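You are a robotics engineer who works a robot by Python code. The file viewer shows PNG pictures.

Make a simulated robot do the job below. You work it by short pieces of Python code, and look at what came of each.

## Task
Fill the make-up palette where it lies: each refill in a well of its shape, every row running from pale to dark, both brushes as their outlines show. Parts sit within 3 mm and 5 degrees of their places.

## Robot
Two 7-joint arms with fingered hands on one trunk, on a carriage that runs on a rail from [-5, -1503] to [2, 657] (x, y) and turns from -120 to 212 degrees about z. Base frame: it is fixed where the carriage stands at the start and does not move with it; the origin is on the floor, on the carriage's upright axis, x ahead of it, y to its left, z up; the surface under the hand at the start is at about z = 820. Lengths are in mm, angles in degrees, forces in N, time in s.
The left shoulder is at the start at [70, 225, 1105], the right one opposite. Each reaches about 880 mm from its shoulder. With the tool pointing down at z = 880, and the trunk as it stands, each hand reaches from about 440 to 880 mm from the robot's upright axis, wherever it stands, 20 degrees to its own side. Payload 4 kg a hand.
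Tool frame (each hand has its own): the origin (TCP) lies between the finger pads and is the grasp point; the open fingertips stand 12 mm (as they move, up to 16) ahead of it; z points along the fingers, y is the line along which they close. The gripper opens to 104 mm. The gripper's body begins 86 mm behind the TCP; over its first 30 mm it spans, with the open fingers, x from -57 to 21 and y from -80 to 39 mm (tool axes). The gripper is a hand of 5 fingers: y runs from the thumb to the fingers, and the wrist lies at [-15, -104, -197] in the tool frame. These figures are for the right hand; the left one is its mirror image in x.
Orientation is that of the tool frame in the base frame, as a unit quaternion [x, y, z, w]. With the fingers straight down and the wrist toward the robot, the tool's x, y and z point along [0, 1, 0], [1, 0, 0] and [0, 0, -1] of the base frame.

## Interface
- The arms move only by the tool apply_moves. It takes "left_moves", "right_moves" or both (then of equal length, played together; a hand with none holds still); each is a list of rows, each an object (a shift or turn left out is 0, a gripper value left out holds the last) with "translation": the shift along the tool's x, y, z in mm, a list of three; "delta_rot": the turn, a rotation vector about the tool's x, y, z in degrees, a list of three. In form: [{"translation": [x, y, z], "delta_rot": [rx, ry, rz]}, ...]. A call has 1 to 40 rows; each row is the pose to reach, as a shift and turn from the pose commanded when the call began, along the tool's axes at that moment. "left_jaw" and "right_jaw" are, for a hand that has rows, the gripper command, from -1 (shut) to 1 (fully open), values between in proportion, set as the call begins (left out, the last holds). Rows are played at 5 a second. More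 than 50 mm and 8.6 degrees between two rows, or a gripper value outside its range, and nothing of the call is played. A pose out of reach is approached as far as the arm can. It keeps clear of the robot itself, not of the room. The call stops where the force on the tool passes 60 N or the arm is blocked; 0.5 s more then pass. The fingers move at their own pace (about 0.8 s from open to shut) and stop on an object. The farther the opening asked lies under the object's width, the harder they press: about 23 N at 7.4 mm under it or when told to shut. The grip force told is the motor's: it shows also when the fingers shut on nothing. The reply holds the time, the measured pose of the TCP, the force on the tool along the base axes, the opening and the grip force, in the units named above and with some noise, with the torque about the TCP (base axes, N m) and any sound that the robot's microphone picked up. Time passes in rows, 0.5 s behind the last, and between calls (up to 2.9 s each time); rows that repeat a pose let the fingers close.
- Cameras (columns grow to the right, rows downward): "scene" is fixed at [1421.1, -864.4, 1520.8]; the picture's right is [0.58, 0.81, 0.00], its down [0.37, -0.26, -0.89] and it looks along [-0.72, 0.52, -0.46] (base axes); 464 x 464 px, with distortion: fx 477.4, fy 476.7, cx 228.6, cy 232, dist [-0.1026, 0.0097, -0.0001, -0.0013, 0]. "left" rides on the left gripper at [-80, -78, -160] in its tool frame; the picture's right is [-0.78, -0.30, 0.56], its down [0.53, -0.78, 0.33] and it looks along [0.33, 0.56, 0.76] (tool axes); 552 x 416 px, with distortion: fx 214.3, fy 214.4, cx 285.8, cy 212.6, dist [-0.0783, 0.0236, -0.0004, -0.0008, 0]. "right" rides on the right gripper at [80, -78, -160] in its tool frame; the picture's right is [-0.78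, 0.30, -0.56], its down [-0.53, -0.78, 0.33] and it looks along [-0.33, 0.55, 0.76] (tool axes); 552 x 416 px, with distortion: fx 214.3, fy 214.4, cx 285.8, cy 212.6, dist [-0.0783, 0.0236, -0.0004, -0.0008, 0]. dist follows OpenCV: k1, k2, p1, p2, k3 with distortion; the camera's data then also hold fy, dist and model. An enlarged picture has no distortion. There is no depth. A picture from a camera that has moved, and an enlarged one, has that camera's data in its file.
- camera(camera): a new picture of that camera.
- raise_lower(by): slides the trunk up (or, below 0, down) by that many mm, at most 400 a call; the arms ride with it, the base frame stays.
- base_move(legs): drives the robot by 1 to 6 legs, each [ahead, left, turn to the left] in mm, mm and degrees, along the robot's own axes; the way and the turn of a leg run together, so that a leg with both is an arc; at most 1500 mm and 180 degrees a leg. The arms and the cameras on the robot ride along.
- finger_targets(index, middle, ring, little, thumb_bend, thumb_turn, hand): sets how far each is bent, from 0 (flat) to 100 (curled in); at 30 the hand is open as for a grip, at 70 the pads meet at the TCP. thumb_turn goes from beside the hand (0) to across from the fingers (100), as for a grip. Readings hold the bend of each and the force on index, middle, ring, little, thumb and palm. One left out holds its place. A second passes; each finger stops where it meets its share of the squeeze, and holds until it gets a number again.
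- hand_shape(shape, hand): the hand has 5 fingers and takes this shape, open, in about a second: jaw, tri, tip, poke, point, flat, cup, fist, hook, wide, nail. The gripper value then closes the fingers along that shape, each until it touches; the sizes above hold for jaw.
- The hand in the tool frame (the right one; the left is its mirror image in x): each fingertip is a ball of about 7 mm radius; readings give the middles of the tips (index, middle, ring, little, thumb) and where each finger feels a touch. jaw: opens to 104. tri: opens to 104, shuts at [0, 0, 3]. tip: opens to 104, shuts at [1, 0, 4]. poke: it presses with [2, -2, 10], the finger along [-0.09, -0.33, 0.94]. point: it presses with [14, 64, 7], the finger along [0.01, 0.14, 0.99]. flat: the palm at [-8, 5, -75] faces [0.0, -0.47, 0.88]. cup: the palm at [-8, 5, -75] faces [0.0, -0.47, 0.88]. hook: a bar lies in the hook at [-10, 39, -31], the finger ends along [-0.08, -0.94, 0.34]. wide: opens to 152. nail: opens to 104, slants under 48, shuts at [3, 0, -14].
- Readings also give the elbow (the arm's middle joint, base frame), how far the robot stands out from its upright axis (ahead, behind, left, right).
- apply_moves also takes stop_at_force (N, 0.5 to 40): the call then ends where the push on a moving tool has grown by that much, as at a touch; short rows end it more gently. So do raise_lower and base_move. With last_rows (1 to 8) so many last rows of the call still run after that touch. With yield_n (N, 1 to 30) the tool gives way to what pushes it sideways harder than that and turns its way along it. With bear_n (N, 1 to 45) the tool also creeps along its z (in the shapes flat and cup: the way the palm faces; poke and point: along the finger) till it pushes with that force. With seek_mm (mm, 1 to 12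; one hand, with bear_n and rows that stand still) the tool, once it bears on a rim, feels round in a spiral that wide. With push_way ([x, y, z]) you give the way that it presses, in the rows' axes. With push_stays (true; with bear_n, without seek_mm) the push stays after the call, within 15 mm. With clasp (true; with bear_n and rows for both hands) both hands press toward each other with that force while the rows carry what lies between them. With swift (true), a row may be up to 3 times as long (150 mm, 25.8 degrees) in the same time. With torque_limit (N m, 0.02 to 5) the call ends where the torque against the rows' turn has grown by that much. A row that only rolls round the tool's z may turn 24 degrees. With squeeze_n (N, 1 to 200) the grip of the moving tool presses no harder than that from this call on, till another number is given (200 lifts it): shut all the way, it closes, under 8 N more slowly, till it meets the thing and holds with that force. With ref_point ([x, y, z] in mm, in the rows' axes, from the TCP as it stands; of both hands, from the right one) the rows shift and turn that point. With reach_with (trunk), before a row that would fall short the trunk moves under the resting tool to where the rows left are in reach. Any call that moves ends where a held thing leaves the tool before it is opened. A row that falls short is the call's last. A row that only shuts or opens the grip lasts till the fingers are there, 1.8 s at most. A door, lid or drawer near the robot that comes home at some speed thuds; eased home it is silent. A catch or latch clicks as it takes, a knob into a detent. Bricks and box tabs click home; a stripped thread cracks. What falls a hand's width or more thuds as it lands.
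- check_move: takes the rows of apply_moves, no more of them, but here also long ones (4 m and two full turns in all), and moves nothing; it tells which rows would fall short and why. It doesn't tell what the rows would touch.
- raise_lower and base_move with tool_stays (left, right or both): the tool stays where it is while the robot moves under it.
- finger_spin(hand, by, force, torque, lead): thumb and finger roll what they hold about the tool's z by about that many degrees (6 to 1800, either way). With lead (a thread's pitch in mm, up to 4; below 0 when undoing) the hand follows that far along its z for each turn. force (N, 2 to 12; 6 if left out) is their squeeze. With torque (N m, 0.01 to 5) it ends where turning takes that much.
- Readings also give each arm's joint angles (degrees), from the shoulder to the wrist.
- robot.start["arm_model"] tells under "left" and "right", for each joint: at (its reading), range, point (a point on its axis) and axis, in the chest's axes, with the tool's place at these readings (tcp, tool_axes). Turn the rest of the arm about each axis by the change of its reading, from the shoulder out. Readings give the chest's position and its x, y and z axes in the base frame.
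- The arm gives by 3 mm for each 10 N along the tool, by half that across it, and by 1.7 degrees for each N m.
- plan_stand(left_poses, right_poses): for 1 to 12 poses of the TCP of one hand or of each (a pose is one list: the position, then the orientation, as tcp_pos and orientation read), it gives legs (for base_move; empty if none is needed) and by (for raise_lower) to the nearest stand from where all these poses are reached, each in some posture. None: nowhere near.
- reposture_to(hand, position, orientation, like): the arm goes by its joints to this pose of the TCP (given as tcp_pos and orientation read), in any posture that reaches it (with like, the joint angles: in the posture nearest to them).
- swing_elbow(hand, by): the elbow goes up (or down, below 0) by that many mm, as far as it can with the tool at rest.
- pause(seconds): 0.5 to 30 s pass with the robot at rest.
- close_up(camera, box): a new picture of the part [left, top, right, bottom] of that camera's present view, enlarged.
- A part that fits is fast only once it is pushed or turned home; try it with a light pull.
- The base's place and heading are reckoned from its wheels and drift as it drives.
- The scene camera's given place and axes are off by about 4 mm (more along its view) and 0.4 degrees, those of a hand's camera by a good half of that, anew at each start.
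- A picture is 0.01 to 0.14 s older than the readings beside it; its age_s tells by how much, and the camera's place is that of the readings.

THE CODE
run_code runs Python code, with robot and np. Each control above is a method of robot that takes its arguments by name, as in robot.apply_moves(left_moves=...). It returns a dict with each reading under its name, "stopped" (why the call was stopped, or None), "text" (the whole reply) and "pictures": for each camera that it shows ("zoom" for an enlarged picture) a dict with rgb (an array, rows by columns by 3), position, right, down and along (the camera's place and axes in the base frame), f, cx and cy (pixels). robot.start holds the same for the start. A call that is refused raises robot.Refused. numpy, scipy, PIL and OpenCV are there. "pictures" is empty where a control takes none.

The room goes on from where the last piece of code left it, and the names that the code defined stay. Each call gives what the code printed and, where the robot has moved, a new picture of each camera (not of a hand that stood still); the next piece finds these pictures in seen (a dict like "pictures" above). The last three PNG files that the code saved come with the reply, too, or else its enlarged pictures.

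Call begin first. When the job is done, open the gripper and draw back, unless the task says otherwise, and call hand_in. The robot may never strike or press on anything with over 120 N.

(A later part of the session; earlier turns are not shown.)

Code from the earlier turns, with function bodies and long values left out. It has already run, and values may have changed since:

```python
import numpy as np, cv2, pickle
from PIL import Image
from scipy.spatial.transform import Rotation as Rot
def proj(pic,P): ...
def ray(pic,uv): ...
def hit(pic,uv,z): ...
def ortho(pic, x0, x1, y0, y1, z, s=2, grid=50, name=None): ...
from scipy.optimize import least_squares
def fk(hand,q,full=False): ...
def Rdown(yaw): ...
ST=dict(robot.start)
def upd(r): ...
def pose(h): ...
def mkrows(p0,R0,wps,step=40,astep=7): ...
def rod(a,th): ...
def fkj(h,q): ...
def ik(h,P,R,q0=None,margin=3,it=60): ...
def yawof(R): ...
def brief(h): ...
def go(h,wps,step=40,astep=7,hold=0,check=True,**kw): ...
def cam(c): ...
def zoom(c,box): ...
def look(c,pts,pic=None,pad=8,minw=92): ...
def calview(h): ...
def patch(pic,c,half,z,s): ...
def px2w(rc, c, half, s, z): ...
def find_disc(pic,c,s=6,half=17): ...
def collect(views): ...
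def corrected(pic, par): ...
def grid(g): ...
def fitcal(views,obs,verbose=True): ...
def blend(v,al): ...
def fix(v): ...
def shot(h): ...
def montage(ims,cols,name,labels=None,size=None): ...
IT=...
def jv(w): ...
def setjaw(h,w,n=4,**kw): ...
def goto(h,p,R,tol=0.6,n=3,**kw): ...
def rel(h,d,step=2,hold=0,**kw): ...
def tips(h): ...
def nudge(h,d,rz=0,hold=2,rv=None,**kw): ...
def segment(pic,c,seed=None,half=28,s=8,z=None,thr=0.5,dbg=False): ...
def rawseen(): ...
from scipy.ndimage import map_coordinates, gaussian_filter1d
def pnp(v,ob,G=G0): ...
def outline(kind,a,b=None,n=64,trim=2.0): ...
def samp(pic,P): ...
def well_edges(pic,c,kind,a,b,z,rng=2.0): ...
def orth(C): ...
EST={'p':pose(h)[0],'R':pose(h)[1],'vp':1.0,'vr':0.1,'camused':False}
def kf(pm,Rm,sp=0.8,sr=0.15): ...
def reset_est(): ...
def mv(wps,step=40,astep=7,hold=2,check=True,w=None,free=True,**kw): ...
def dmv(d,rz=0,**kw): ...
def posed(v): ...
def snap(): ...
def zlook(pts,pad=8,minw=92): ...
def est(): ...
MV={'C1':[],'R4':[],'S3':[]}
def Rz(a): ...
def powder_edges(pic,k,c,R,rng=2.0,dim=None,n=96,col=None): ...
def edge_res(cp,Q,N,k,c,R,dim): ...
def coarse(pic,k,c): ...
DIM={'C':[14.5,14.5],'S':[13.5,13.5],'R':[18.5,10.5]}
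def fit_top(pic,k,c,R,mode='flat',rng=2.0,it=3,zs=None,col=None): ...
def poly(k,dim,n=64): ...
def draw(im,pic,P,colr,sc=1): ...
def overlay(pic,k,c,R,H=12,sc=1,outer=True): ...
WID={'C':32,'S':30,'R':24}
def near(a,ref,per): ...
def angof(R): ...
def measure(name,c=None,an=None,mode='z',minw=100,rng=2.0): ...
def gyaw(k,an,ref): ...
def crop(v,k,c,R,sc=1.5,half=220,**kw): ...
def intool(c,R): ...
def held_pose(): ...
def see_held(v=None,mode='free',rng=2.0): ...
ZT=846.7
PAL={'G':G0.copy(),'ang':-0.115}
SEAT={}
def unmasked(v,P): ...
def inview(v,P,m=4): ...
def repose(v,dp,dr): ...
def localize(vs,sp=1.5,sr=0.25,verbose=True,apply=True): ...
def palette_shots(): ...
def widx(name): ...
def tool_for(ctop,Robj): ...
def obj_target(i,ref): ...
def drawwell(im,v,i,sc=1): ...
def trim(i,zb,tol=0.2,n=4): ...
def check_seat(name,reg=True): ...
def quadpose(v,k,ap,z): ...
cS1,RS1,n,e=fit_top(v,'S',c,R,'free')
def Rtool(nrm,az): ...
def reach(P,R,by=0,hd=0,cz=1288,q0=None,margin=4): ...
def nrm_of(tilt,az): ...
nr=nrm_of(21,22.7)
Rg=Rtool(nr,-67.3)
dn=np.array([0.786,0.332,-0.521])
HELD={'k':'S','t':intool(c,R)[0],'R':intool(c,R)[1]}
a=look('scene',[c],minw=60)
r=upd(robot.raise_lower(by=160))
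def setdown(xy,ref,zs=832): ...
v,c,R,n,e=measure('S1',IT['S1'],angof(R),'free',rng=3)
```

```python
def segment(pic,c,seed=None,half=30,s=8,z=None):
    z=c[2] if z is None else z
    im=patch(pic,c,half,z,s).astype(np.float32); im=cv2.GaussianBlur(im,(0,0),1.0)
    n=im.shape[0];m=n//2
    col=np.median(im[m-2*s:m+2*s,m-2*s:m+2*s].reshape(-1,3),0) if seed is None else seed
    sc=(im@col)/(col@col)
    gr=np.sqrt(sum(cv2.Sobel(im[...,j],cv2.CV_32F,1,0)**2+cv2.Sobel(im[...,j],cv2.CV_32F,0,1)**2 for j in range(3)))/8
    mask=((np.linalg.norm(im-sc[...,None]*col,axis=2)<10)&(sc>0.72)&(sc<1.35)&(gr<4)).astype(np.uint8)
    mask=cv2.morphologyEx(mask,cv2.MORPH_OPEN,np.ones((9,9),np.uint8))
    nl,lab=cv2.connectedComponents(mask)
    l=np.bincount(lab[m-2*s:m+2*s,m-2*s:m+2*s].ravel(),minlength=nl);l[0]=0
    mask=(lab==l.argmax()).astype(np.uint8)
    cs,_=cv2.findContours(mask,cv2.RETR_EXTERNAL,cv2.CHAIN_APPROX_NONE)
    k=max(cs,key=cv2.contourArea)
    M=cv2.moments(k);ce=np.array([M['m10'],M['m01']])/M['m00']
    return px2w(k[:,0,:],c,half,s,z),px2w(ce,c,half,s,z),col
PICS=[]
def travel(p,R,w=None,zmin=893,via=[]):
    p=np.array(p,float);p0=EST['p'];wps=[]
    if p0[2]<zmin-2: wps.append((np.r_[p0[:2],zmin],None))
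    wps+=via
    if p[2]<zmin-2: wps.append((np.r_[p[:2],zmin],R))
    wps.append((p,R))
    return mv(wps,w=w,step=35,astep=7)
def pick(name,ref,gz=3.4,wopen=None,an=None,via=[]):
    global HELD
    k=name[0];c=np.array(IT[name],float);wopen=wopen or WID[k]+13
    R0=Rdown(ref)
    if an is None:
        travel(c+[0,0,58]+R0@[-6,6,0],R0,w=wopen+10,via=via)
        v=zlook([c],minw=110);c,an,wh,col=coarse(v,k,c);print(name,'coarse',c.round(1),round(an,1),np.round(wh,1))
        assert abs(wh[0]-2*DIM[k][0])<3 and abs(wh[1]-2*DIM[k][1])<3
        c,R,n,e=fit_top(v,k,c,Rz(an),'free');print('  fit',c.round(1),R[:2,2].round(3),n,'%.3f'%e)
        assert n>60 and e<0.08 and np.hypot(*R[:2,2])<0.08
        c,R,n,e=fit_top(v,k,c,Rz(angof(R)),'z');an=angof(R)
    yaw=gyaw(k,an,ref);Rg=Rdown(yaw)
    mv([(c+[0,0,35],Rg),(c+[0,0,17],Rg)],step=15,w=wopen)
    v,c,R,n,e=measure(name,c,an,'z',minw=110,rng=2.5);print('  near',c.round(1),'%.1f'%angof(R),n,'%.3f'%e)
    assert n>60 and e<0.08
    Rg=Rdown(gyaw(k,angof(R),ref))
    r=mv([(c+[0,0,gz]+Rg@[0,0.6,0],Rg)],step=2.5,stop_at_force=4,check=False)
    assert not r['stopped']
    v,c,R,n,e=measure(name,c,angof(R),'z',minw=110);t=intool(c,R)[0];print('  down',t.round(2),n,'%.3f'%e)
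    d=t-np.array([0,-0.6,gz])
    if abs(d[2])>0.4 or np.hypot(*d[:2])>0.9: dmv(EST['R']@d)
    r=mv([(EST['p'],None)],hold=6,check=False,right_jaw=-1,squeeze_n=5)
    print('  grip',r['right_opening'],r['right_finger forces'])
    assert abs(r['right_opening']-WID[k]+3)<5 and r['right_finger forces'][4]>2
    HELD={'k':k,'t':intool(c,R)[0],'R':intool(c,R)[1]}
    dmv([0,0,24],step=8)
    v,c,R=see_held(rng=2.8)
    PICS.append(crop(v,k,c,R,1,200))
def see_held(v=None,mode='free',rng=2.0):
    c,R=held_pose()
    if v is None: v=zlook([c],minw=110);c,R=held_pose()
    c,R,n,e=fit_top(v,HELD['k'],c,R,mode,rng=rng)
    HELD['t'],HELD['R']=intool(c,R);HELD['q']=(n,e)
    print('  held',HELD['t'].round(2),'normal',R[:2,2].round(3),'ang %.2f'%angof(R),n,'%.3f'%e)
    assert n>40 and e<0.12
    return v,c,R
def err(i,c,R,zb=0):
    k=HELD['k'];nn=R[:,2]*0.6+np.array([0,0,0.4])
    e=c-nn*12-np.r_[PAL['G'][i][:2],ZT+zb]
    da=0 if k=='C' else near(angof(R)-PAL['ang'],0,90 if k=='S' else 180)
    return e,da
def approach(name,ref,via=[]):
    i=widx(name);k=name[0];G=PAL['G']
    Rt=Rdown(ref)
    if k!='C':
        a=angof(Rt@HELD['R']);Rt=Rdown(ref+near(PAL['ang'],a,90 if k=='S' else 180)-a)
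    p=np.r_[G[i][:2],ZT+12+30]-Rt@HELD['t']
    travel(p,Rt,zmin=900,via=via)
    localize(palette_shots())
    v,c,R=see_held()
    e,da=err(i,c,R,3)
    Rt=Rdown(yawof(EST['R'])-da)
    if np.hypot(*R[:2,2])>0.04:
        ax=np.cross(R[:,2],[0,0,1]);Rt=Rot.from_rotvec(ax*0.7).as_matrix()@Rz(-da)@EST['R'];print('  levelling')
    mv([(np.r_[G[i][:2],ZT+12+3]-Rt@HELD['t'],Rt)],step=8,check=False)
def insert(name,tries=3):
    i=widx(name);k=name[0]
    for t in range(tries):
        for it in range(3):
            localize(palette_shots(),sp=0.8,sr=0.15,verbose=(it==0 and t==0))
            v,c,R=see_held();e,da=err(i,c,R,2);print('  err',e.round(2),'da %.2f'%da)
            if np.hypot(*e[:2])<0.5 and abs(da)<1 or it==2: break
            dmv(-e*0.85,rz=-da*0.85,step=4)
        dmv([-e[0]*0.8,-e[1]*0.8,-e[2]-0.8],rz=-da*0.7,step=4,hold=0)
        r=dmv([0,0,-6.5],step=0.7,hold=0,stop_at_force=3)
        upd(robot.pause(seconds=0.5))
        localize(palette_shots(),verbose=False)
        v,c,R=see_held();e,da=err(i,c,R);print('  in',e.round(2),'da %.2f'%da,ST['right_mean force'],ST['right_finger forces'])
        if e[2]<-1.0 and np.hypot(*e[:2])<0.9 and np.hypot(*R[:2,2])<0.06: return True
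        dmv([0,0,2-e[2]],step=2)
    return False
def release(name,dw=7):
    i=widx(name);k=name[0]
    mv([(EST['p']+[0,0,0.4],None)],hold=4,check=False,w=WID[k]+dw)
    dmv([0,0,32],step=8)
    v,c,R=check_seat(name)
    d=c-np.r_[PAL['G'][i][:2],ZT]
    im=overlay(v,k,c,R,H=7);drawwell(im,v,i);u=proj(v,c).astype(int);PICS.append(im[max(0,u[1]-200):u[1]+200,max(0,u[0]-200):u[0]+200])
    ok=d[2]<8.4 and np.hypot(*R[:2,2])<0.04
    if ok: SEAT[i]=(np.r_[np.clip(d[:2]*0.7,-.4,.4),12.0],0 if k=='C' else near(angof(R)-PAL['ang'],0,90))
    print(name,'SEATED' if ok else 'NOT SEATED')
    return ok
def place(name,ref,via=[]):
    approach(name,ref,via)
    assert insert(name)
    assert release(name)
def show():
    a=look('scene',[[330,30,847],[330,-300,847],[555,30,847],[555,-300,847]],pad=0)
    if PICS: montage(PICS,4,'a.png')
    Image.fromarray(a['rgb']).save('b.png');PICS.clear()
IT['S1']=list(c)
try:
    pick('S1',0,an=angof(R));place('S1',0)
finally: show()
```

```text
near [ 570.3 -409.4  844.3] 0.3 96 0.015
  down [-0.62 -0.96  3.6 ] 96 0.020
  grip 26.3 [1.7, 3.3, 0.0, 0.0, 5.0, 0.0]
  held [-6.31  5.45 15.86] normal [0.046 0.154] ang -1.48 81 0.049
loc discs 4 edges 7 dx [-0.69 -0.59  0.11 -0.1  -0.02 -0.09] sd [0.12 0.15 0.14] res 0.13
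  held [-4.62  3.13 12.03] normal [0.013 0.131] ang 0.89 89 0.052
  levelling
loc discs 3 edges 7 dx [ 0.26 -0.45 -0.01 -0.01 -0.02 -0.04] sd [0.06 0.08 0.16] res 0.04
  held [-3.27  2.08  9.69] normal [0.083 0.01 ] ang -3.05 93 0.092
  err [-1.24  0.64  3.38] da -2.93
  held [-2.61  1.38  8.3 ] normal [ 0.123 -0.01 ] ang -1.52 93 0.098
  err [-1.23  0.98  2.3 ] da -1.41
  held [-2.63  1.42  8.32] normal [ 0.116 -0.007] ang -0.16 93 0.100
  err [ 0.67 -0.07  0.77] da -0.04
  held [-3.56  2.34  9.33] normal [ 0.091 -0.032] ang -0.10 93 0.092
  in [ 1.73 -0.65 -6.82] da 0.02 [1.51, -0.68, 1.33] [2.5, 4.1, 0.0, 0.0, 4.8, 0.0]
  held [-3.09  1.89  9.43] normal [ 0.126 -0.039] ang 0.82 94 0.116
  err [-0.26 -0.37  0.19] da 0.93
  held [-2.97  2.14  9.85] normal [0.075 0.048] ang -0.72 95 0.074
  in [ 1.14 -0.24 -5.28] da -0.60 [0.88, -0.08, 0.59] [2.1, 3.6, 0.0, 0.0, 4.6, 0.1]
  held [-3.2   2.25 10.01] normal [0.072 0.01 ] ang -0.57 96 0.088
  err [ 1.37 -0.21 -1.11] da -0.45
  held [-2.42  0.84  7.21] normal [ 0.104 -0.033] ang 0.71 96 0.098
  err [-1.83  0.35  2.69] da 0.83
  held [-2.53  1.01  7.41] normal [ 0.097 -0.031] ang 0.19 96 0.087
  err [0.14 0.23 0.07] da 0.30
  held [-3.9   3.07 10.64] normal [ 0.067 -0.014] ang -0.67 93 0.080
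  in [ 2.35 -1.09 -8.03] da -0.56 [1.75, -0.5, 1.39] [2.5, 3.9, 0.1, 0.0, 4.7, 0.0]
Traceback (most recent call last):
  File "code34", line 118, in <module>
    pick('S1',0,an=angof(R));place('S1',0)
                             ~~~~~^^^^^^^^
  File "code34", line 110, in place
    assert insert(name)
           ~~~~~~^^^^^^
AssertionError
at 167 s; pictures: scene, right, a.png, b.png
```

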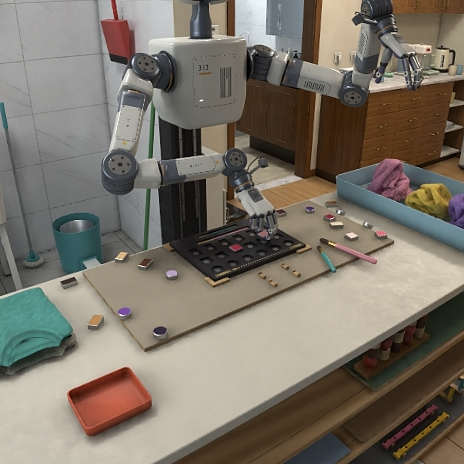

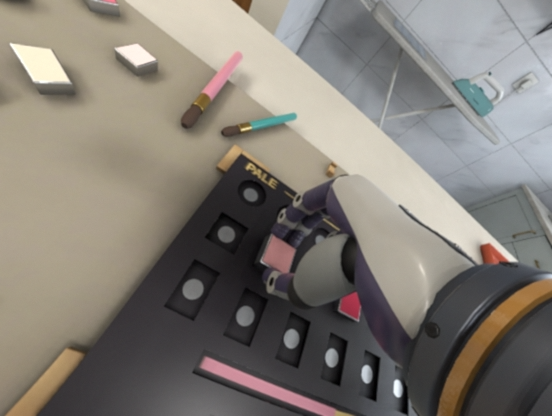

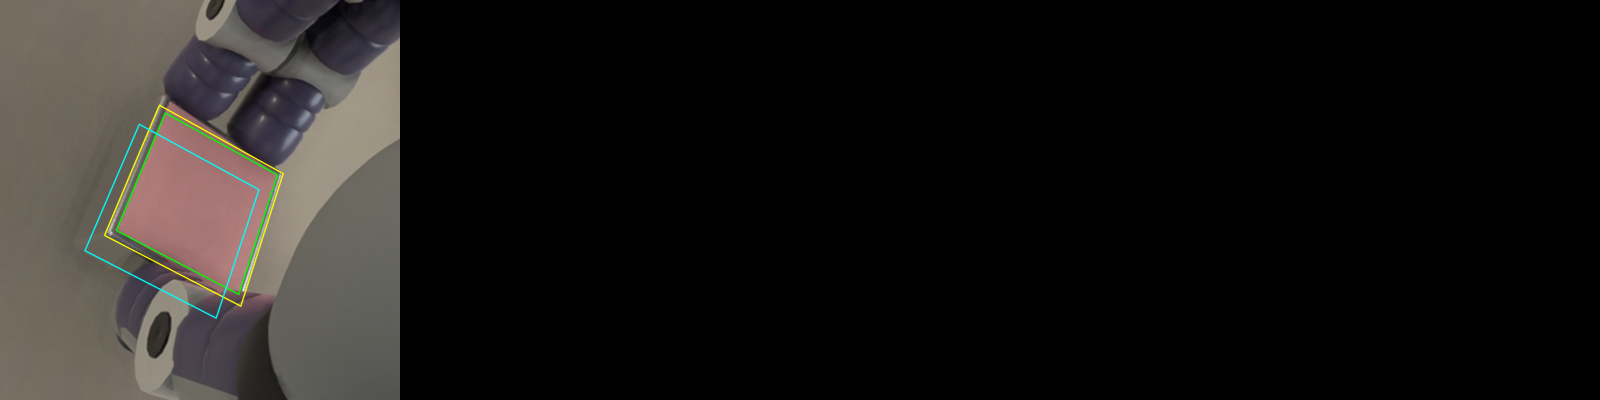

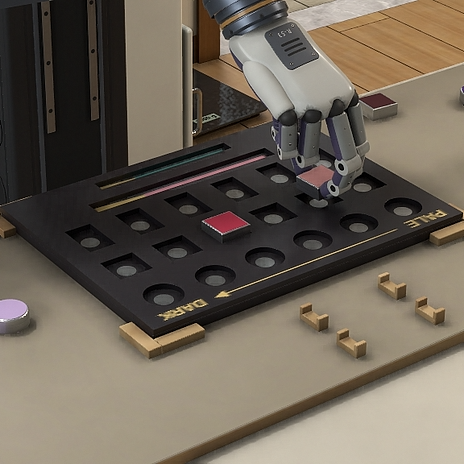

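```python
def powder_edges(pic,k,c,R,rng=2.0,dim=None,n=96,col=None):
    a,b=DIM[k] if dim is None else dim
    P,N=outline(k,a,b,n,trim=1.5)
    t=np.arange(-rng-0.8,rng+.01,0.05)
    L=P[:,None]+N[:,None]*t[None,:,None]
    Q=c+L@R[:,:2].T
    g=samp(pic,Q)
    ok=~np.isnan(g).any((1,2));g=np.nan_to_num(g)
    if ok.sum()<5: return np.zeros((0,3)),np.zeros((0,2))
    mmpx=np.linalg.norm(c-pic['position'])/pic['f']
    sg=max(2.0,0.8*mmpx/0.05)
    inner=g[:,:10].mean(1)
    if col is None: col=np.median(inner[ok],0)
    sc=(inner@col)/(col@col)
    ok&=(np.linalg.norm(inner-sc[:,None]*col,axis=1)<14)&(sc>0.5)&(sc<1.5)
    d=gaussian_filter1d(g,sg,axis=1,order=1,mode='nearest')/0.05
    u=inner/np.maximum(1,np.linalg.norm(inner,axis=1,keepdims=True))
    dl=(d*u[:,None]).sum(2);dc=np.linalg.norm(d-dl[...,None]*u[:,None],axis=2)
    M=np.hypot(dl*0.6,dc*1.4)
    out=[];NN=[]
    for i in np.where(ok)[0]:
        m=M[i];thr=max(22*0.15/max(0.15,mmpx),0.3*m.max())
        pk=np.where((m[1:-1]>=m[:-2])&(m[1:-1]>m[2:])&(m[1:-1]>thr))[0]+1
        pk=pk[pk>8]
        if len(pk)==0: continue
        j=pk[0];den=m[j-1]-2*m[j]+m[j+1];f=0.5*(m[j-1]-m[j+1])/den if den<0 else 0
        out.append(Q[i,j]+f*(Q[i,1]-Q[i,0]));NN.append(N[i])
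    return np.array(out).reshape(-1,3),np.array(NN).reshape(-1,2)
def fit_top(pic,k,c,R,mode='flat',rng=2.0,it=3,col=None,prior=None):
    c=np.array(c,float)
    for i in range(it):
        Q,N=powder_edges(pic,k,c,R,rng if i==0 else min(rng,1.2),col=col)
        if len(Q)<15: raise RuntimeError('few edges %d'%len(Q))
        c0,R0=c,R
        def un(x): return c0+x[:3],Rot.from_rotvec(np.radians(x[3:])).as_matrix()@R0
        def res(x):
            cc,RR=un(x)
            w=np.array([0,0,{'flat':100,'z':0.003,'free':0.003}[mode],*([100,100] if mode!='free' else [0.001,0.001]),0.001 if k!='C' else 1])
            r=edge_res(pic['position'],Q,N,k,cc,RR,DIM[k])
            r=np.sign(r)*0.08*np.sqrt(np.log1p((r/0.08)**2)) if i>0 else np.sign(r)*0.1*np.sqrt(2*(np.sqrt(1+(r/0.1)**2)-1))
            pr=[] if prior is None else np.r_[(cc[2]-prior[0])*0.06,(RR[:2,2]-prior[1][:2])*57.3*0.06]
            return np.r_[r,x*w,pr]
        s=least_squares(res,np.zeros(6))
        c,R=un(s.x)
    r=edge_res(pic['position'],Q,N,k,c,R,DIM[k]);fit_top.last=(Q,r)
    return c,R,int((abs(r)<0.15).sum()),np.median(abs(r))
def dots(im,v,sc=1):
    Q,r=fit_top.last
    for u,e in zip((proj(v,Q)+.5)*sc-.5,r): cv2.circle(im,(int(u[0]*16),int(u[1]*16)),24,(0,0,255) if abs(e)<0.15 else (255,0,0),-1,cv2.LINE_AA,4)
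    return im
HELD['t']=np.array([-0.5,-1,3.4]);HELD['R']=Rdown(0).T
c,R=held_pose();v=zlook([c],minw=100)
c,R,n,e=fit_top(v,'S',c,R,'free',rng=2.8,it=4);print(intool(c,R)[0].round(2),intool(c,R)[1].round(3),n,e)
montage([cv2.resize(v['rgb'],None,fx=1.5,fy=1.5),dots(overlay(v,'S',c,R,sc=1.5),v,1.5)],2,'a.png')
for nm,j,c_,an in [('R4',1,[372.6,-400,845],-54.4),('R4',3,[372.6,-400,845],-54.4),('S3',4,[630,-311.7,845],72.3),('S3',3,[630,-311.7,845],72.3),('C1',0,[461,-368,845],0),('C1',2,[461,-368,845],0),('C1',3,[461,-368,845],0)]:
    cc,RR,n,e=fit_top(MV[nm][j],nm[0],c_,Rz(an),'free');print(nm,cc.round(2),RR[:2,2].round(3),n,round(e,3))
```

```text
[-0.54 -0.63  2.6 ] [[-0.027  0.999  0.027]
 [ 0.999  0.026  0.035]
 [ 0.034  0.028 -0.999]] 76 0.026478909497588354
R4 [ 372.85 -400.11  844.1 ] [0.001 0.002] 96 0.004
R4 [ 372.16 -400.05  844.52] [-0.    -0.001] 96 0.006
S3 [ 629.8  -312.95  844.71] [-0.002  0.009] 92 0.01
S3 [ 628.   -311.52  849.37] [ 0.031 -0.02 ] 96 0.02
C1 [ 461.74 -368.41  845.4 ] [ 0.015 -0.023] 90 0.034
C1 [ 461.75 -368.35  845.29] [0.015 0.003] 85 0.047
C1 [ 461.44 -368.64  843.35] [-0.005  0.003] 95 0.024
at 167 s; pictures: a.png
```

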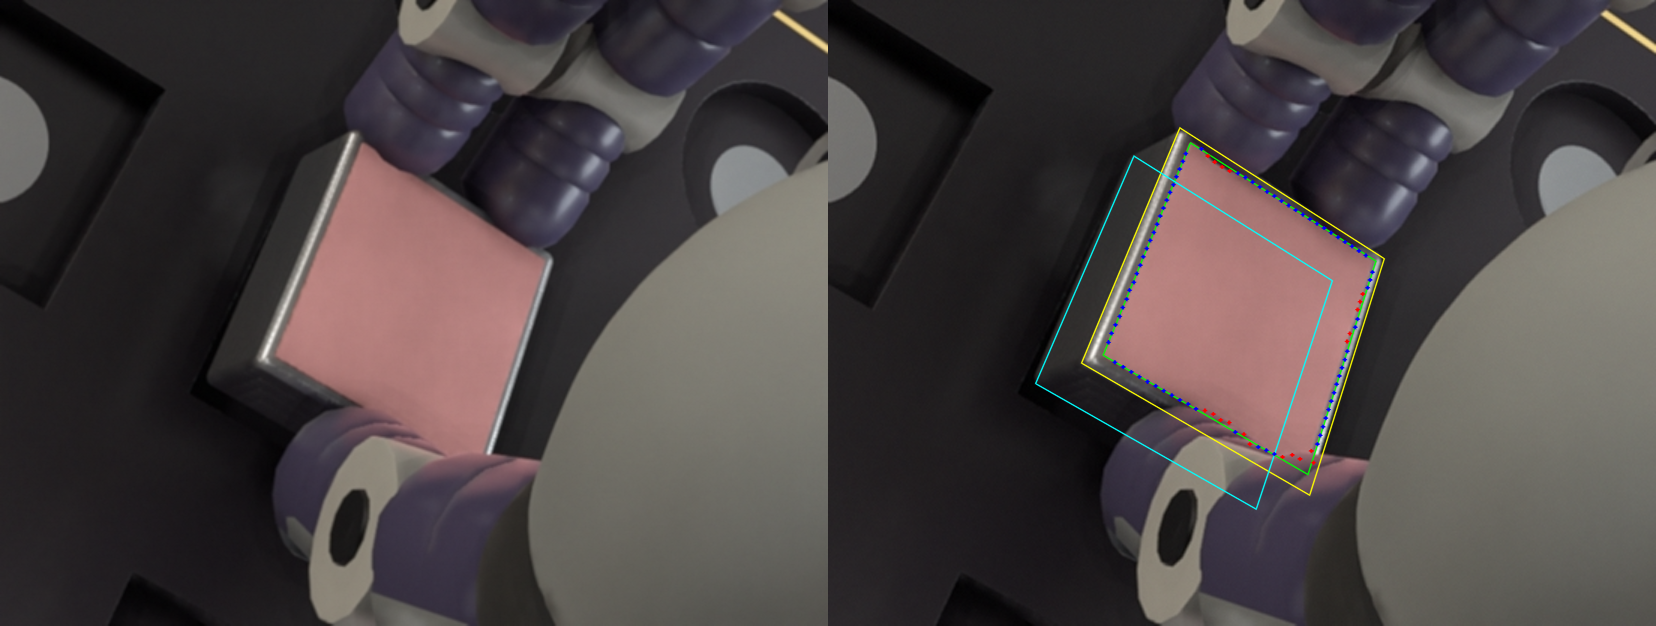

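```python
_pe=powder_edges
EXCL=[False]
def powder_edges(pic,k,c,R,rng=2.0,dim=None,n=96,col=None):
    Q,N=_pe(pic,k,c,R,rng,dim,n if not EXCL[0] else 128,col)
    if EXCL[0] and len(Q):
        p,Rt=pic['tcp'];l=(Q-p)@Rt;nn=(N@R[:,:2].T)@Rt
        cy=((c-p)@Rt)[1];hy=DIM[k][1] if k!='R' or abs((Rt.T@R[:,0])[0])>0.7 else DIM[k][0]
        bad=(l[:,1]<cy-hy+3.0)&(l[:,0]<4.5)
        if k=='C': bad=((l[:,1]<cy-9)&(l[:,0]<6))|((l[:,1]>cy+9)&(abs(abs(l[:,0])-6.5)<3))
        else: bad|=(nn[:,1]>0.7)&(abs(abs(l[:,0])-9)<3)
        Q,N=Q[~bad],N[~bad]
    return Q,N
def see_held(v=None,mode='free',rng=2.2,use_prior=True):
    c,R=held_pose()
    if v is None: v=zlook([c],minw=100);c,R=held_pose()
    EXCL[0]=True
    try: c,R,n,e=fit_top(v,HELD['k'],c,R,mode,rng=rng,it=4,prior=(c[2],R[:,2]) if use_prior else None)
    finally: EXCL[0]=False
    HELD['t'],HELD['R']=intool(c,R);HELD['v']=v
    print('  held',HELD['t'].round(2),'normal',R[:2,2].round(3),'ang %.2f'%angof(R),n,'%.3f'%e)
    assert n>45 and e<0.08 and -1<HELD['t'][2]<6 and np.hypot(*HELD['t'][:2])<4.5
    return v,c,R
mv([(EST['p']+[0,0,6],Rdown(yawof(EST['R'])))],step=3,astep=2,check=False);est()
localize(palette_shots())
v,c,R=see_held(use_prior=False)
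v,c,R=see_held(use_prior=False)
Image.fromarray(dots(overlay(v,'S',c,R,sc=1.5),v,1.5)).save('a.png')
print(err(7,c,R))
```

```text
EST [461.5 -57.7 877.4] yaw 3.1 tilt [-0.     0.001] sd 0.26 open 26.9 ff [1.9, 2.9, 0.0, 0.0, 4.7, 0.0] F [0.13, -0.33, 0.03] q [ 43.  32. -78. 115.  13. -83.  76.]
loc discs 5 edges 7 dx [-0.5   0.35 -0.33 -0.06  0.   -0.01] sd [0.06 0.06 0.1 ] res 0.12
  held [ 0.06 -1.07  1.64] normal [0.049 0.023] ang 0.51 82 0.020
  held [ 0.25 -1.26  1.36] normal [0.051 0.017] ang 0.60 76 0.017
(array([-2.82585735,  2.15472424, 16.95878697]), np.float64(0.7106463015156876))
at 168 s; pictures: scene, right, a.png
```

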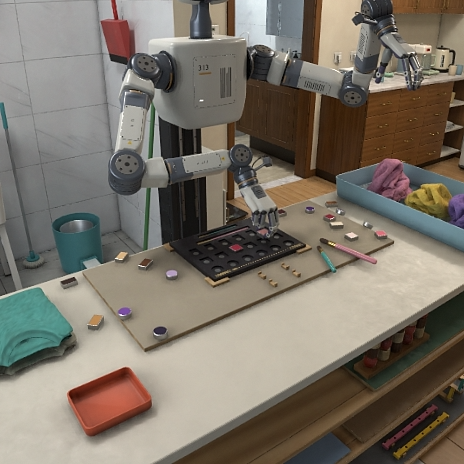

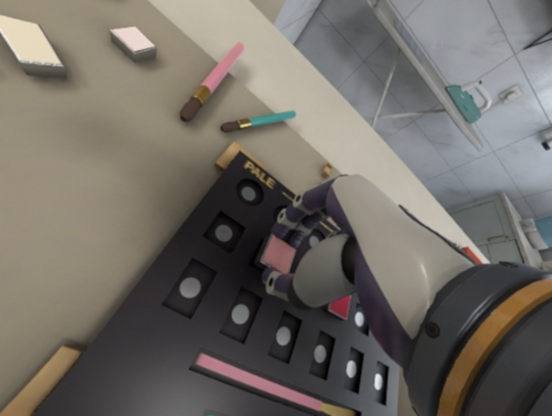

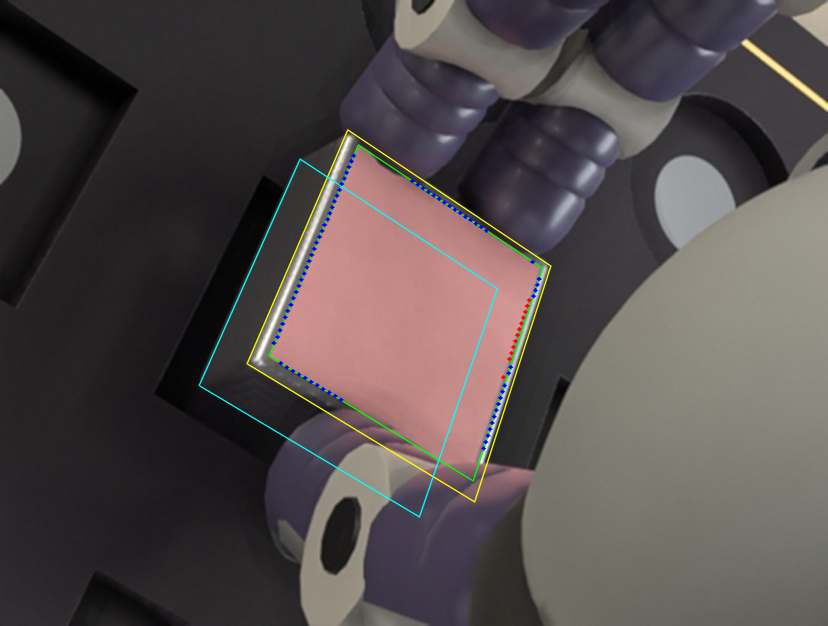

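```python
def _pe(pic,k,c,R,rng=2.0,dim=None,n=96,col=None):
    a,b=DIM[k] if dim is None else dim
    P,N=outline(k,a,b,n,trim=1.5)
    t=np.arange(-rng-0.8,rng+.01,0.05)
    L=P[:,None]+N[:,None]*t[None,:,None]
    Q=c+L@R[:,:2].T
    g=samp(pic,Q)
    ok=~np.isnan(g).any((1,2));g=np.nan_to_num(g)
    if ok.sum()<5: return np.zeros((0,3)),np.zeros((0,2))
    mmpx=np.linalg.norm(c-pic['position'])/pic['f']
    sg=max(2.0,0.8*mmpx/0.05)
    inner=g[:,:10].mean(1)
    if col is None: col=np.median(inner[ok],0)
    sc=(inner@col)/(col@col)
    ok&=(np.linalg.norm(inner-sc[:,None]*col,axis=1)<14)&(sc>0.5)&(sc<1.5)
    d=gaussian_filter1d(g,sg,axis=1,order=1,mode='nearest')/0.05
    ch=col-col.mean();cm=np.linalg.norm(ch);f0=0.15/max(0.15,mmpx)
    if cm>22: M=-(d@ch)/cm;t0=0.5*cm*f0;rel=0.5
    elif col.mean()>130: M=-d.mean(2);t0=25*f0;rel=0.35
    else: M=d.mean(2);t0=18*f0;rel=0.15
    out=[];NN=[]
    for i in np.where(ok)[0]:
        m=M[i];thr=max(t0,rel*m.max())
        pk=np.where((m[1:-1]>=m[:-2])&(m[1:-1]>m[2:])&(m[1:-1]>thr))[0]+1
        pk=pk[pk>8]
        if len(pk)==0: continue
        j=pk[0];den=m[j-1]-2*m[j]+m[j+1];f=0.5*(m[j-1]-m[j+1])/den if den<0 else 0
        out.append(Q[i,j]+f*(Q[i,1]-Q[i,0]));NN.append(N[i])
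    return np.array(out).reshape(-1,3),np.array(NN).reshape(-1,2)
for nm,j,c_,an in [('R4',1,[372.6,-400,845],-54.4),('R4',3,[372.6,-400,845],-54.4),('S3',4,[630,-311.7,845],72.3),('S3',3,[630,-311.7,845],72.3),('C1',0,[461,-368,845],0),('C1',2,[461,-368,845],0),('C1',3,[461,-368,845],0)]:
    cc,RR,n,e=fit_top(MV[nm][j],nm[0],c_,Rz(an),'free');print(nm,cc.round(2),RR[:2,2].round(3),n,round(e,3))
for _ in range(3): v,c,R=see_held(use_prior=False)
Image.fromarray(dots(overlay(v,'S',c,R,sc=1.5),v,1.5)).save('a.png')
```

```text
R4 [ 372.93 -399.98  843.45] [0.01  0.005] 96 0.007
R4 [ 371.76 -400.94  842.99] [-0.004  0.   ] 96 0.009
S3 [ 630.06 -312.91  844.31] [-0.001  0.005] 96 0.006
S3 [ 630.47 -311.97  844.57] [-0.002  0.   ] 96 0.006
C1 [ 462.16 -368.3   844.52] [-0.007  0.003] 96 0.015
C1 [ 461.59 -368.18  845.63] [-0.006  0.008] 96 0.02
C1 [ 461.31 -368.14  844.45] [-0.007  0.006] 96 0.027
  held [-0.2  -0.65  2.74] normal [0.028 0.01 ] ang 0.97 89 0.009
  held [-0.21 -0.64  2.7 ] normal [0.029 0.011] ang 0.86 89 0.009
  held [-0.3  -0.55  2.88] normal [0.027 0.012] ang 0.93 89 0.011
at 168 s; pictures: a.png
```

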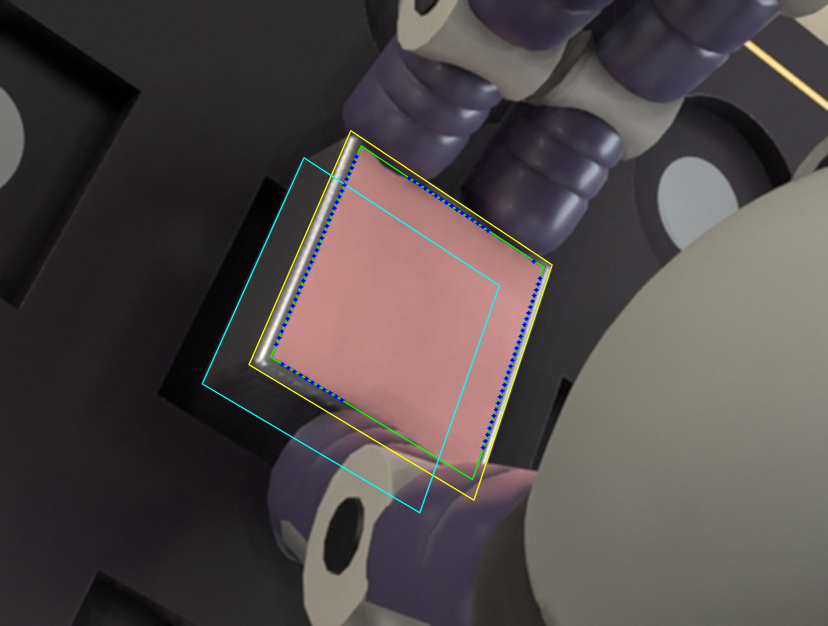

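```python
try:
    e,da=err(7,c,R,3);dmv(-e,rz=-da,step=6)
    assert insert('S1')
    assert release('S1')
finally: show()
```

```text
loc discs 5 edges 7 dx [ 0.06 -0.09  0.22 -0.   -0.04  0.02] sd [0.04 0.04 0.09] res 0.13
  held [-0.32 -0.53  2.93] normal [0.027 0.01 ] ang -0.07 88 0.010
  err [ 0.14 -0.02  1.2 ] da 0.04
STOPPED stopped in row 9 (right hand): the force on the tool changed by as much as was asked; the commanded pose now l
  held [-0.2  -0.82  2.62] normal [0.025 0.016] ang -0.38 89 0.011
  in [-0.06  0.36 -2.08] da -0.26 [0.07, -0.32, 0.41] [1.6, 3.6, 0.0, 0.1, 5.0, 0.0]
loc discs 5 edges 7 dx [ 0.   -0.92  0.07 -0.1  -0.06  0.01] sd [0.09 0.1  0.1 ] res 0.13
S1 seat [-0.21  0.23  9.17] normal [0.001 0.004] ang 0.23 87 0.010
S1 NOT SEATED
Traceback (most recent call last):
  File "code38", line 5, in <module>
    assert release('S1')
           ~~~~~~~^^^^^^
AssertionError
at 176 s; pictures: scene, right, a.png, b.png
```

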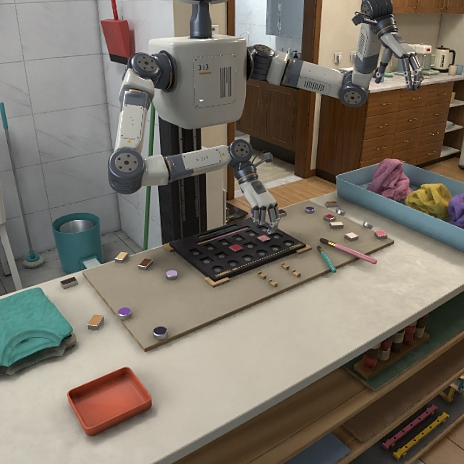

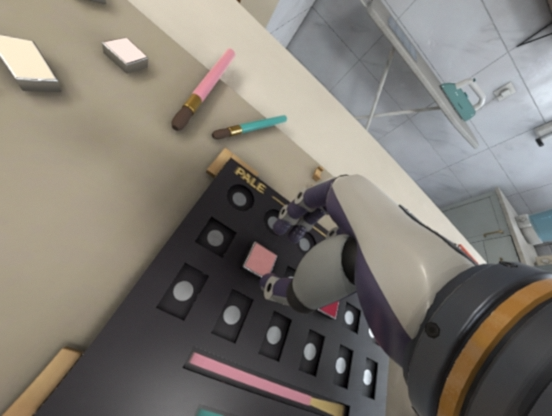

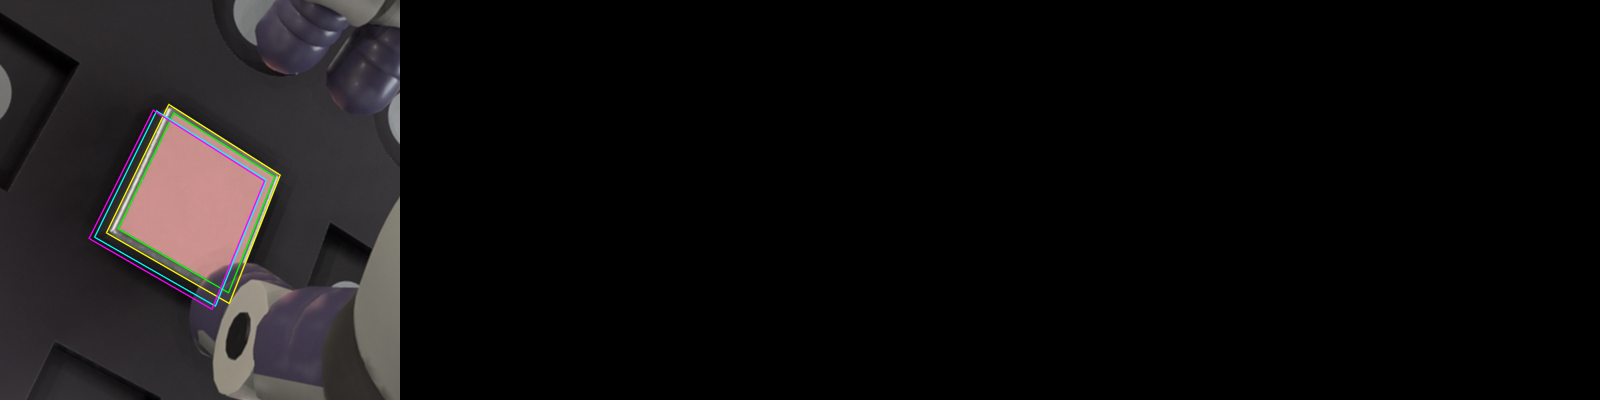

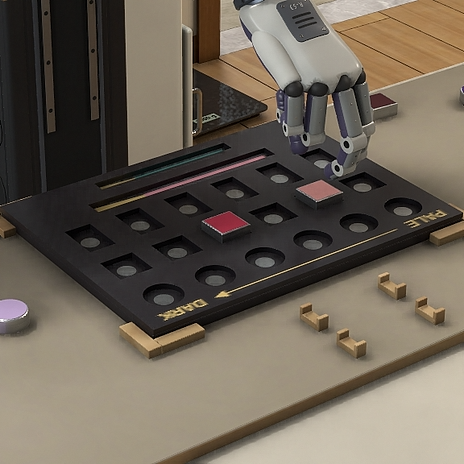

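```python
def multi(names,poses):
    O={n:[] for n in names}
    for p,yaw in poses:
        travel(p,Rdown(yaw));localize(palette_shots())
        s=snap()
        for nm in names:
            i=widx(nm);c=np.r_[PAL['G'][i][:2],854.5]
            if not (inview(s,c,30) and unmasked(s,c+np.array([[0,0,0],[14,14,0],[-14,-14,0],[14,-14,0],[-14,14,0]])).all()): continue
            v=zlook([c],minw=92)
            try: cc,R,n,e=fit_top(v,nm[0],c,Rz(PAL['ang']),'free',rng=2.5)
            except Exception as ex: print(nm,ex);continue
            print(' ',nm,(cc-np.r_[PAL['G'][i][:2],ZT]).round(2),R[:2,2].round(3),'%.1f'%angof(R),n,'%.3f'%e)
            O[nm].append((v['position'],(cc-v['position'])/np.linalg.norm(cc-v['position'])))
    for nm,o in O.items():
        if len(o)<2: continue
        A=sum(np.eye(3)-np.outer(d,d) for p,d in o);b=sum((np.eye(3)-np.outer(d,d))@p for p,d in o)
        print(nm,'triangulated',(np.linalg.solve(A,b)-np.r_[PAL['G'][widx(nm)][:2],ZT]).round(2),len(o))
SEAT[9]=None
multi(['S1','S3'],[((480,-210,915),0),((540,-200,915),10),((520,-160,920),75)])
a=look('scene',[[462,-60,850],[462,-160,850]],pad=12,minw=60);Image.fromarray(cv2.resize(a['rgb'],None,fx=2,fy=2,interpolation=cv2.INTER_CUBIC)).save('a.png')
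```

```text
loc discs 9 edges 13 dx [ 0.12  0.3   0.55 -0.05  0.02  0.04] sd [0.12 0.08 0.11] res 0.05
  S1 [ 0.01 -0.34  8.83] [ 0.004 -0.   ] 0.2 96 0.005
  S3 [-0.16 -0.39  8.06] [0.001 0.002] 0.4 96 0.004
loc discs 9 edges 15 dx [-0.7  -0.8  -0.03 -0.16 -0.12 -0.15] sd [0.14 0.08 0.15] res 0.12
  S1 [ 0.12 -0.13  8.14] [ 0.    -0.003] 0.2 96 0.006
  S3 [-0.17 -0.39  7.44] [-0.005  0.004] 0.4 96 0.003
loc discs 13 edges 20 dx [-0.67  0.27  0.06  0.07  0.03  0.03] sd [0.08 0.05 0.07] res 0.14
  S1 [ 0.32 -0.15  8.38] [ 0.003 -0.005] 0.2 96 0.010
  S3 [-0.05 -0.38  8.47] [ 0.006 -0.003] 0.4 96 0.005
S1 triangulated [ 0.17 -0.24  8.5 ] 3
S3 triangulated [-0.15 -0.33  8.27] 3
at 181 s; pictures: scene, right, a.png
```

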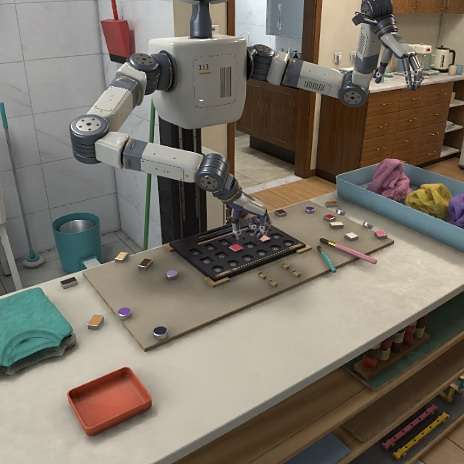

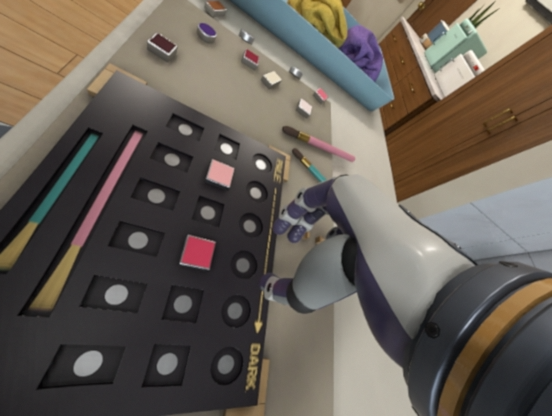

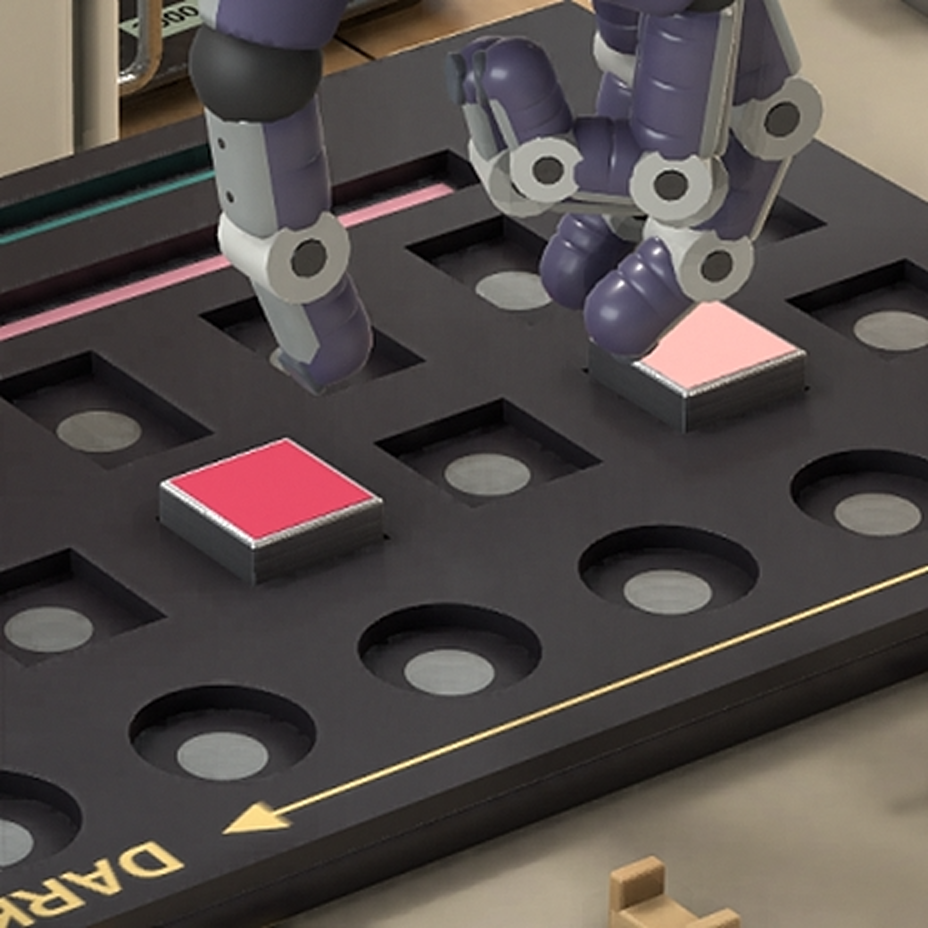

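```python
HH=13.3
SEAT[7]=(np.array([0.17,-0.24,13.1]),0.3);SEAT[9]=(np.array([-0.15,-0.33,13.05]),0.5)
def err(i,c,R,zb=0):
    k=HELD['k'];nn=R[:,2]*0.7+np.array([0,0,0.3])
    e=c-nn*HH-np.r_[PAL['G'][i][:2],ZT+zb]
    da=0 if k=='C' else near(angof(R)-PAL['ang'],0,90 if k=='S' else 180)
    return e,da
def approach(name,ref,via=[]):
    i=widx(name);k=name[0];G=PAL['G']
    Rt=Rdown(ref)
    if k!='C':
        a=angof(Rt@HELD['R']);Rt=Rdown(ref+near(PAL['ang'],a,90 if k=='S' else 180)-a)
    p=np.r_[G[i][:2],ZT+HH+30]-Rt@HELD['t']
    travel(p,Rt,zmin=900,via=via)
    localize(palette_shots())
    v,c,R=see_held()
    e,da=err(i,c,R,3)
    Rt=Rdown(yawof(EST['R'])-da)
    assert np.hypot(*R[:2,2])<0.09
    if np.hypot(*R[:2,2])>0.04:
        ax=np.cross(R[:,2],[0,0,1]);Rt=Rot.from_rotvec(ax*0.6).as_matrix()@Rz(-da)@EST['R'];print('  levelling')
    r=mv([(np.r_[G[i][:2],ZT+HH+2.5]-Rt@HELD['t'],Rt)],step=5,check=False,stop_at_force=5)
    assert not r['stopped']
def insert(name,tries=2):
    i=widx(name);k=name[0]
    for t in range(tries):
        for it in range(3):
            localize(palette_shots(),sp=0.8,sr=0.15,verbose=(it==0 and t==0))
            v,c,R=see_held();e,da=err(i,c,R,2);print('  err',e.round(2),'da %.2f'%da)
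            if np.hypot(*e[:2])<0.5 and abs(da)<1 or it==2: break
            dmv(-e*0.85,rz=-da*0.85,step=4)
        dmv([-e[0]*0.8,-e[1]*0.8,-e[2]-0.8],rz=-da*0.7,step=4,hold=0)
        r=dmv([0,0,-7],step=0.7,hold=0,stop_at_force=3)
        upd(robot.pause(seconds=0.5))
        localize(palette_shots(),verbose=False)
        v,c,R=see_held();e,da=err(i,c,R);print('  in',e.round(2),'da %.2f'%da,ST['right_mean force'],ST['right_finger forces'])
        if e[2]<-1.6 and np.hypot(*e[:2])<1.0 and np.hypot(*R[:2,2])<0.06: return True
        dmv([0,0,2-e[2]],step=2)
    return False
def check_seat(name):
    i=widx(name);k=name[0]
    SEAT[i]=None
    V=localize(palette_shots())
    c=np.r_[PAL['G'][i][:2],855.0]
    v=zlook([c],minw=100)
    c2,R,n,e=fit_top(v,k,c,Rz(PAL['ang']),'free',rng=2.5,it=4)
    print(name,'seat',(c2-np.r_[PAL['G'][i][:2],ZT]).round(2),'normal',R[:2,2].round(3),'ang %.2f'%(angof(R)-PAL['ang']),n,'%.3f'%e)
    return v,c2,R
def release(name,dw=7,go=True):
    i=widx(name);k=name[0]
    if go:
        mv([(EST['p']+[0,0,0.4],None)],hold=4,check=False,w=WID[k]+dw)
        dmv([0,0,22],step=8,hold=0)
        dmv(EST['R']@[-10,0,-20],step=15)
    v,c,R=check_seat(name)
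    w=np.r_[PAL['G'][i][:2],ZT];d=c-w
    cp=v['position'];cf=cp+(c-cp)*(855.05-cp[2])/(c[2]-cp[2]);df=cf-w
    im=overlay(v,k,c,R,H=8.3);drawwell(im,v,i);u=proj(v,c).astype(int);PICS.append(im[max(0,u[1]-200):u[1]+200,max(0,u[0]-200):u[0]+200])
    ok=d[2]<10 and np.hypot(*R[:2,2])<0.04 and np.hypot(*df[:2])<0.9
    if ok: SEAT[i]=(np.r_[np.clip(df[:2],-.45,.45),13.05],0 if k=='C' else near(angof(R)-PAL['ang'],0,90))
    print(name,'SEATED' if ok else 'NOT SEATED',df[:2].round(2))
    return ok
IT['C1']=[461.6,-368.3,844.4]
try:
    pick('C1',10);place('C1',10)
finally: show()
```

```text
C1 coarse [ 461.6 -368.5  844.4] 0 [28.  27.9]
  fit [ 461.4 -368.2  845. ] [-0.004  0.008] 96 0.020
  near [ 461.1 -368.6  845. ] 0.0 96 0.034
  down [ 0.58 -0.45  2.76] 96 0.028
  grip 26.0 [2.4, 2.5, 0.0, 0.0, 4.4, 0.0]
  held [-0.43 -0.66  4.18] normal [ 0.003 -0.014] ang 0.16 80 0.024
loc discs 7 edges 11 dx [-0.61 -0.71  0.16 -0.03 -0.09 -0.01] sd [0.1  0.07 0.15] res 0.12
  held [-0.37 -1.14  4.63] normal [-0.034 -0.003] ang 0.24 79 0.021
loc discs 6 edges 8 dx [ 0.15  0.64 -0.33  0.15  0.03  0.03] sd [0.05 0.05 0.13] res 0.11
  held [-0.14 -1.36  4.28] normal [-0.025 -0.014] ang 0.26 81 0.020
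  err [0.02 1.16 0.49] da 0.00
STOPPED stopped in row 3 (right hand): the held thing left the tool; the commanded pose is now the measured one
  held [ 1.16 -2.86  3.67] normal [-0.002  0.007] ang 0.19 7 0.252
Traceback (most recent call last):
  File "code40", line 66, in <module>
    pick('C1',10);place('C1',10)
                  ~~~~~^^^^^^^^^
  File "code34", line 110, in place
    assert insert(name)
           ~~~~~~^^^^^^
  File "code40", line 30, in insert
    v,c,R=see_held();e,da=err(i,c,R,2);print('  err',e.round(2),'da %.2f'%da)
          ~~~~~~~~^^
  File "code36", line 22, in see_held
    assert n>45 and e<0.08 and -1<HELD['t'][2]<6 and np.hypot(*HELD['t'][:2])<4.5
           ^^^^^^^^^^^^^^^^^^^^^^^^^^^^^^^^^^^^^^^^^^^^^^^^^^^^^^^^^^^^^^^^^^^^^^
AssertionError
at 197 s; pictures: scene, right, a.png, b.png
```

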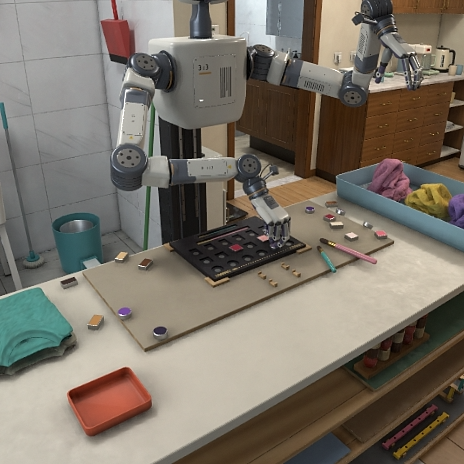

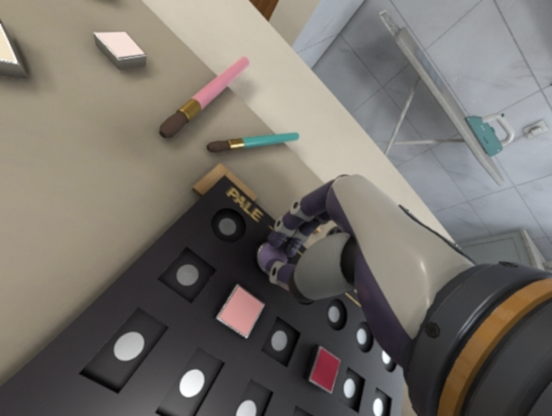

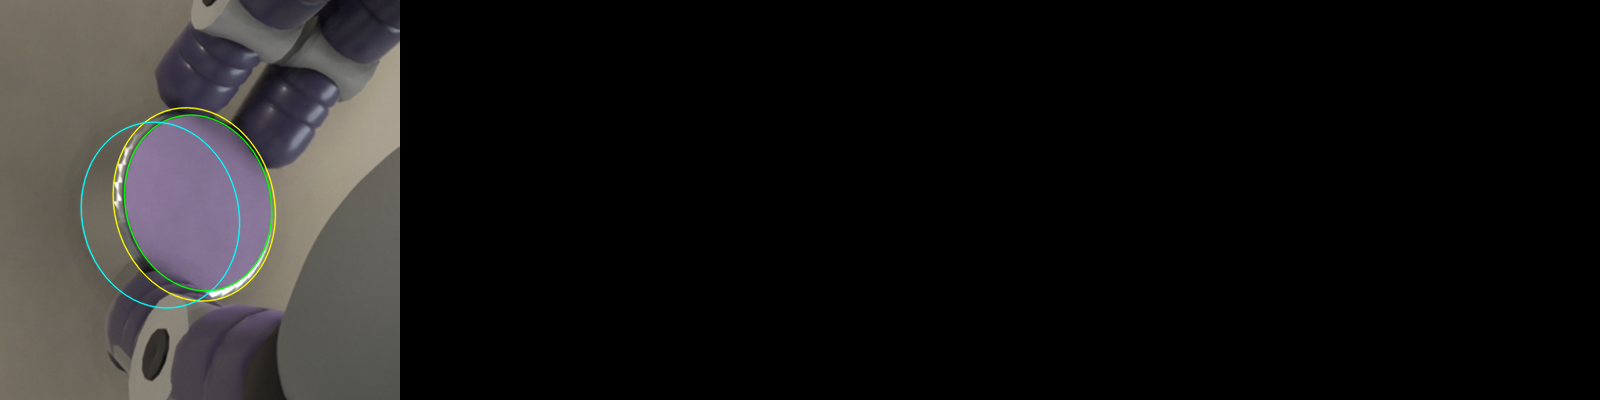

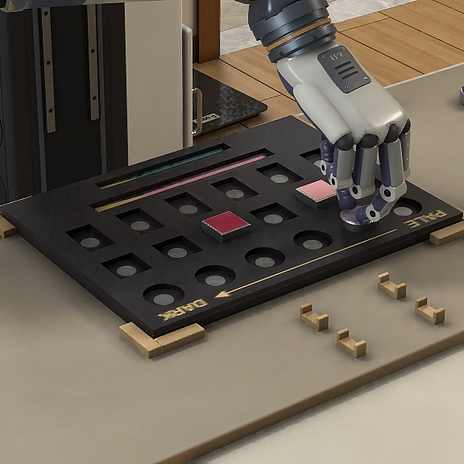

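```python
est()
dmv([0,0,22],step=8,hold=0)
dmv(EST['R']@[-10,0,-20],step=15,w=40)
ok=release('C1',go=False)
a=look('scene',[[516,-60,850]],minw=60);PICS.append(a['rgb'][32:432,32:432])
show()
```

```text
EST [517.5 -59.5 867.4] yaw 10.1 tilt [-0.001  0.005] sd 0.14 open 8.9 ff [0.1, 0.1, 0.0, 0.1, 1.2, 0.0] F [0.29, -0.3, 0.09] q [ 48.  32. -79. 105.  20. -70.  67.]
loc discs 7 edges 12 dx [-0.18 -0.58 -0.45 -0.07 -0.13 -0.04] sd [0.13 0.09 0.16] res 0.13
C1 seat [-0.48 -0.26  8.22] normal [-0.008  0.005] ang 0.00 96 0.019
C1 SEATED [-0.54 -0.23]
at 199 s; pictures: scene, right, a.png, b.png
```

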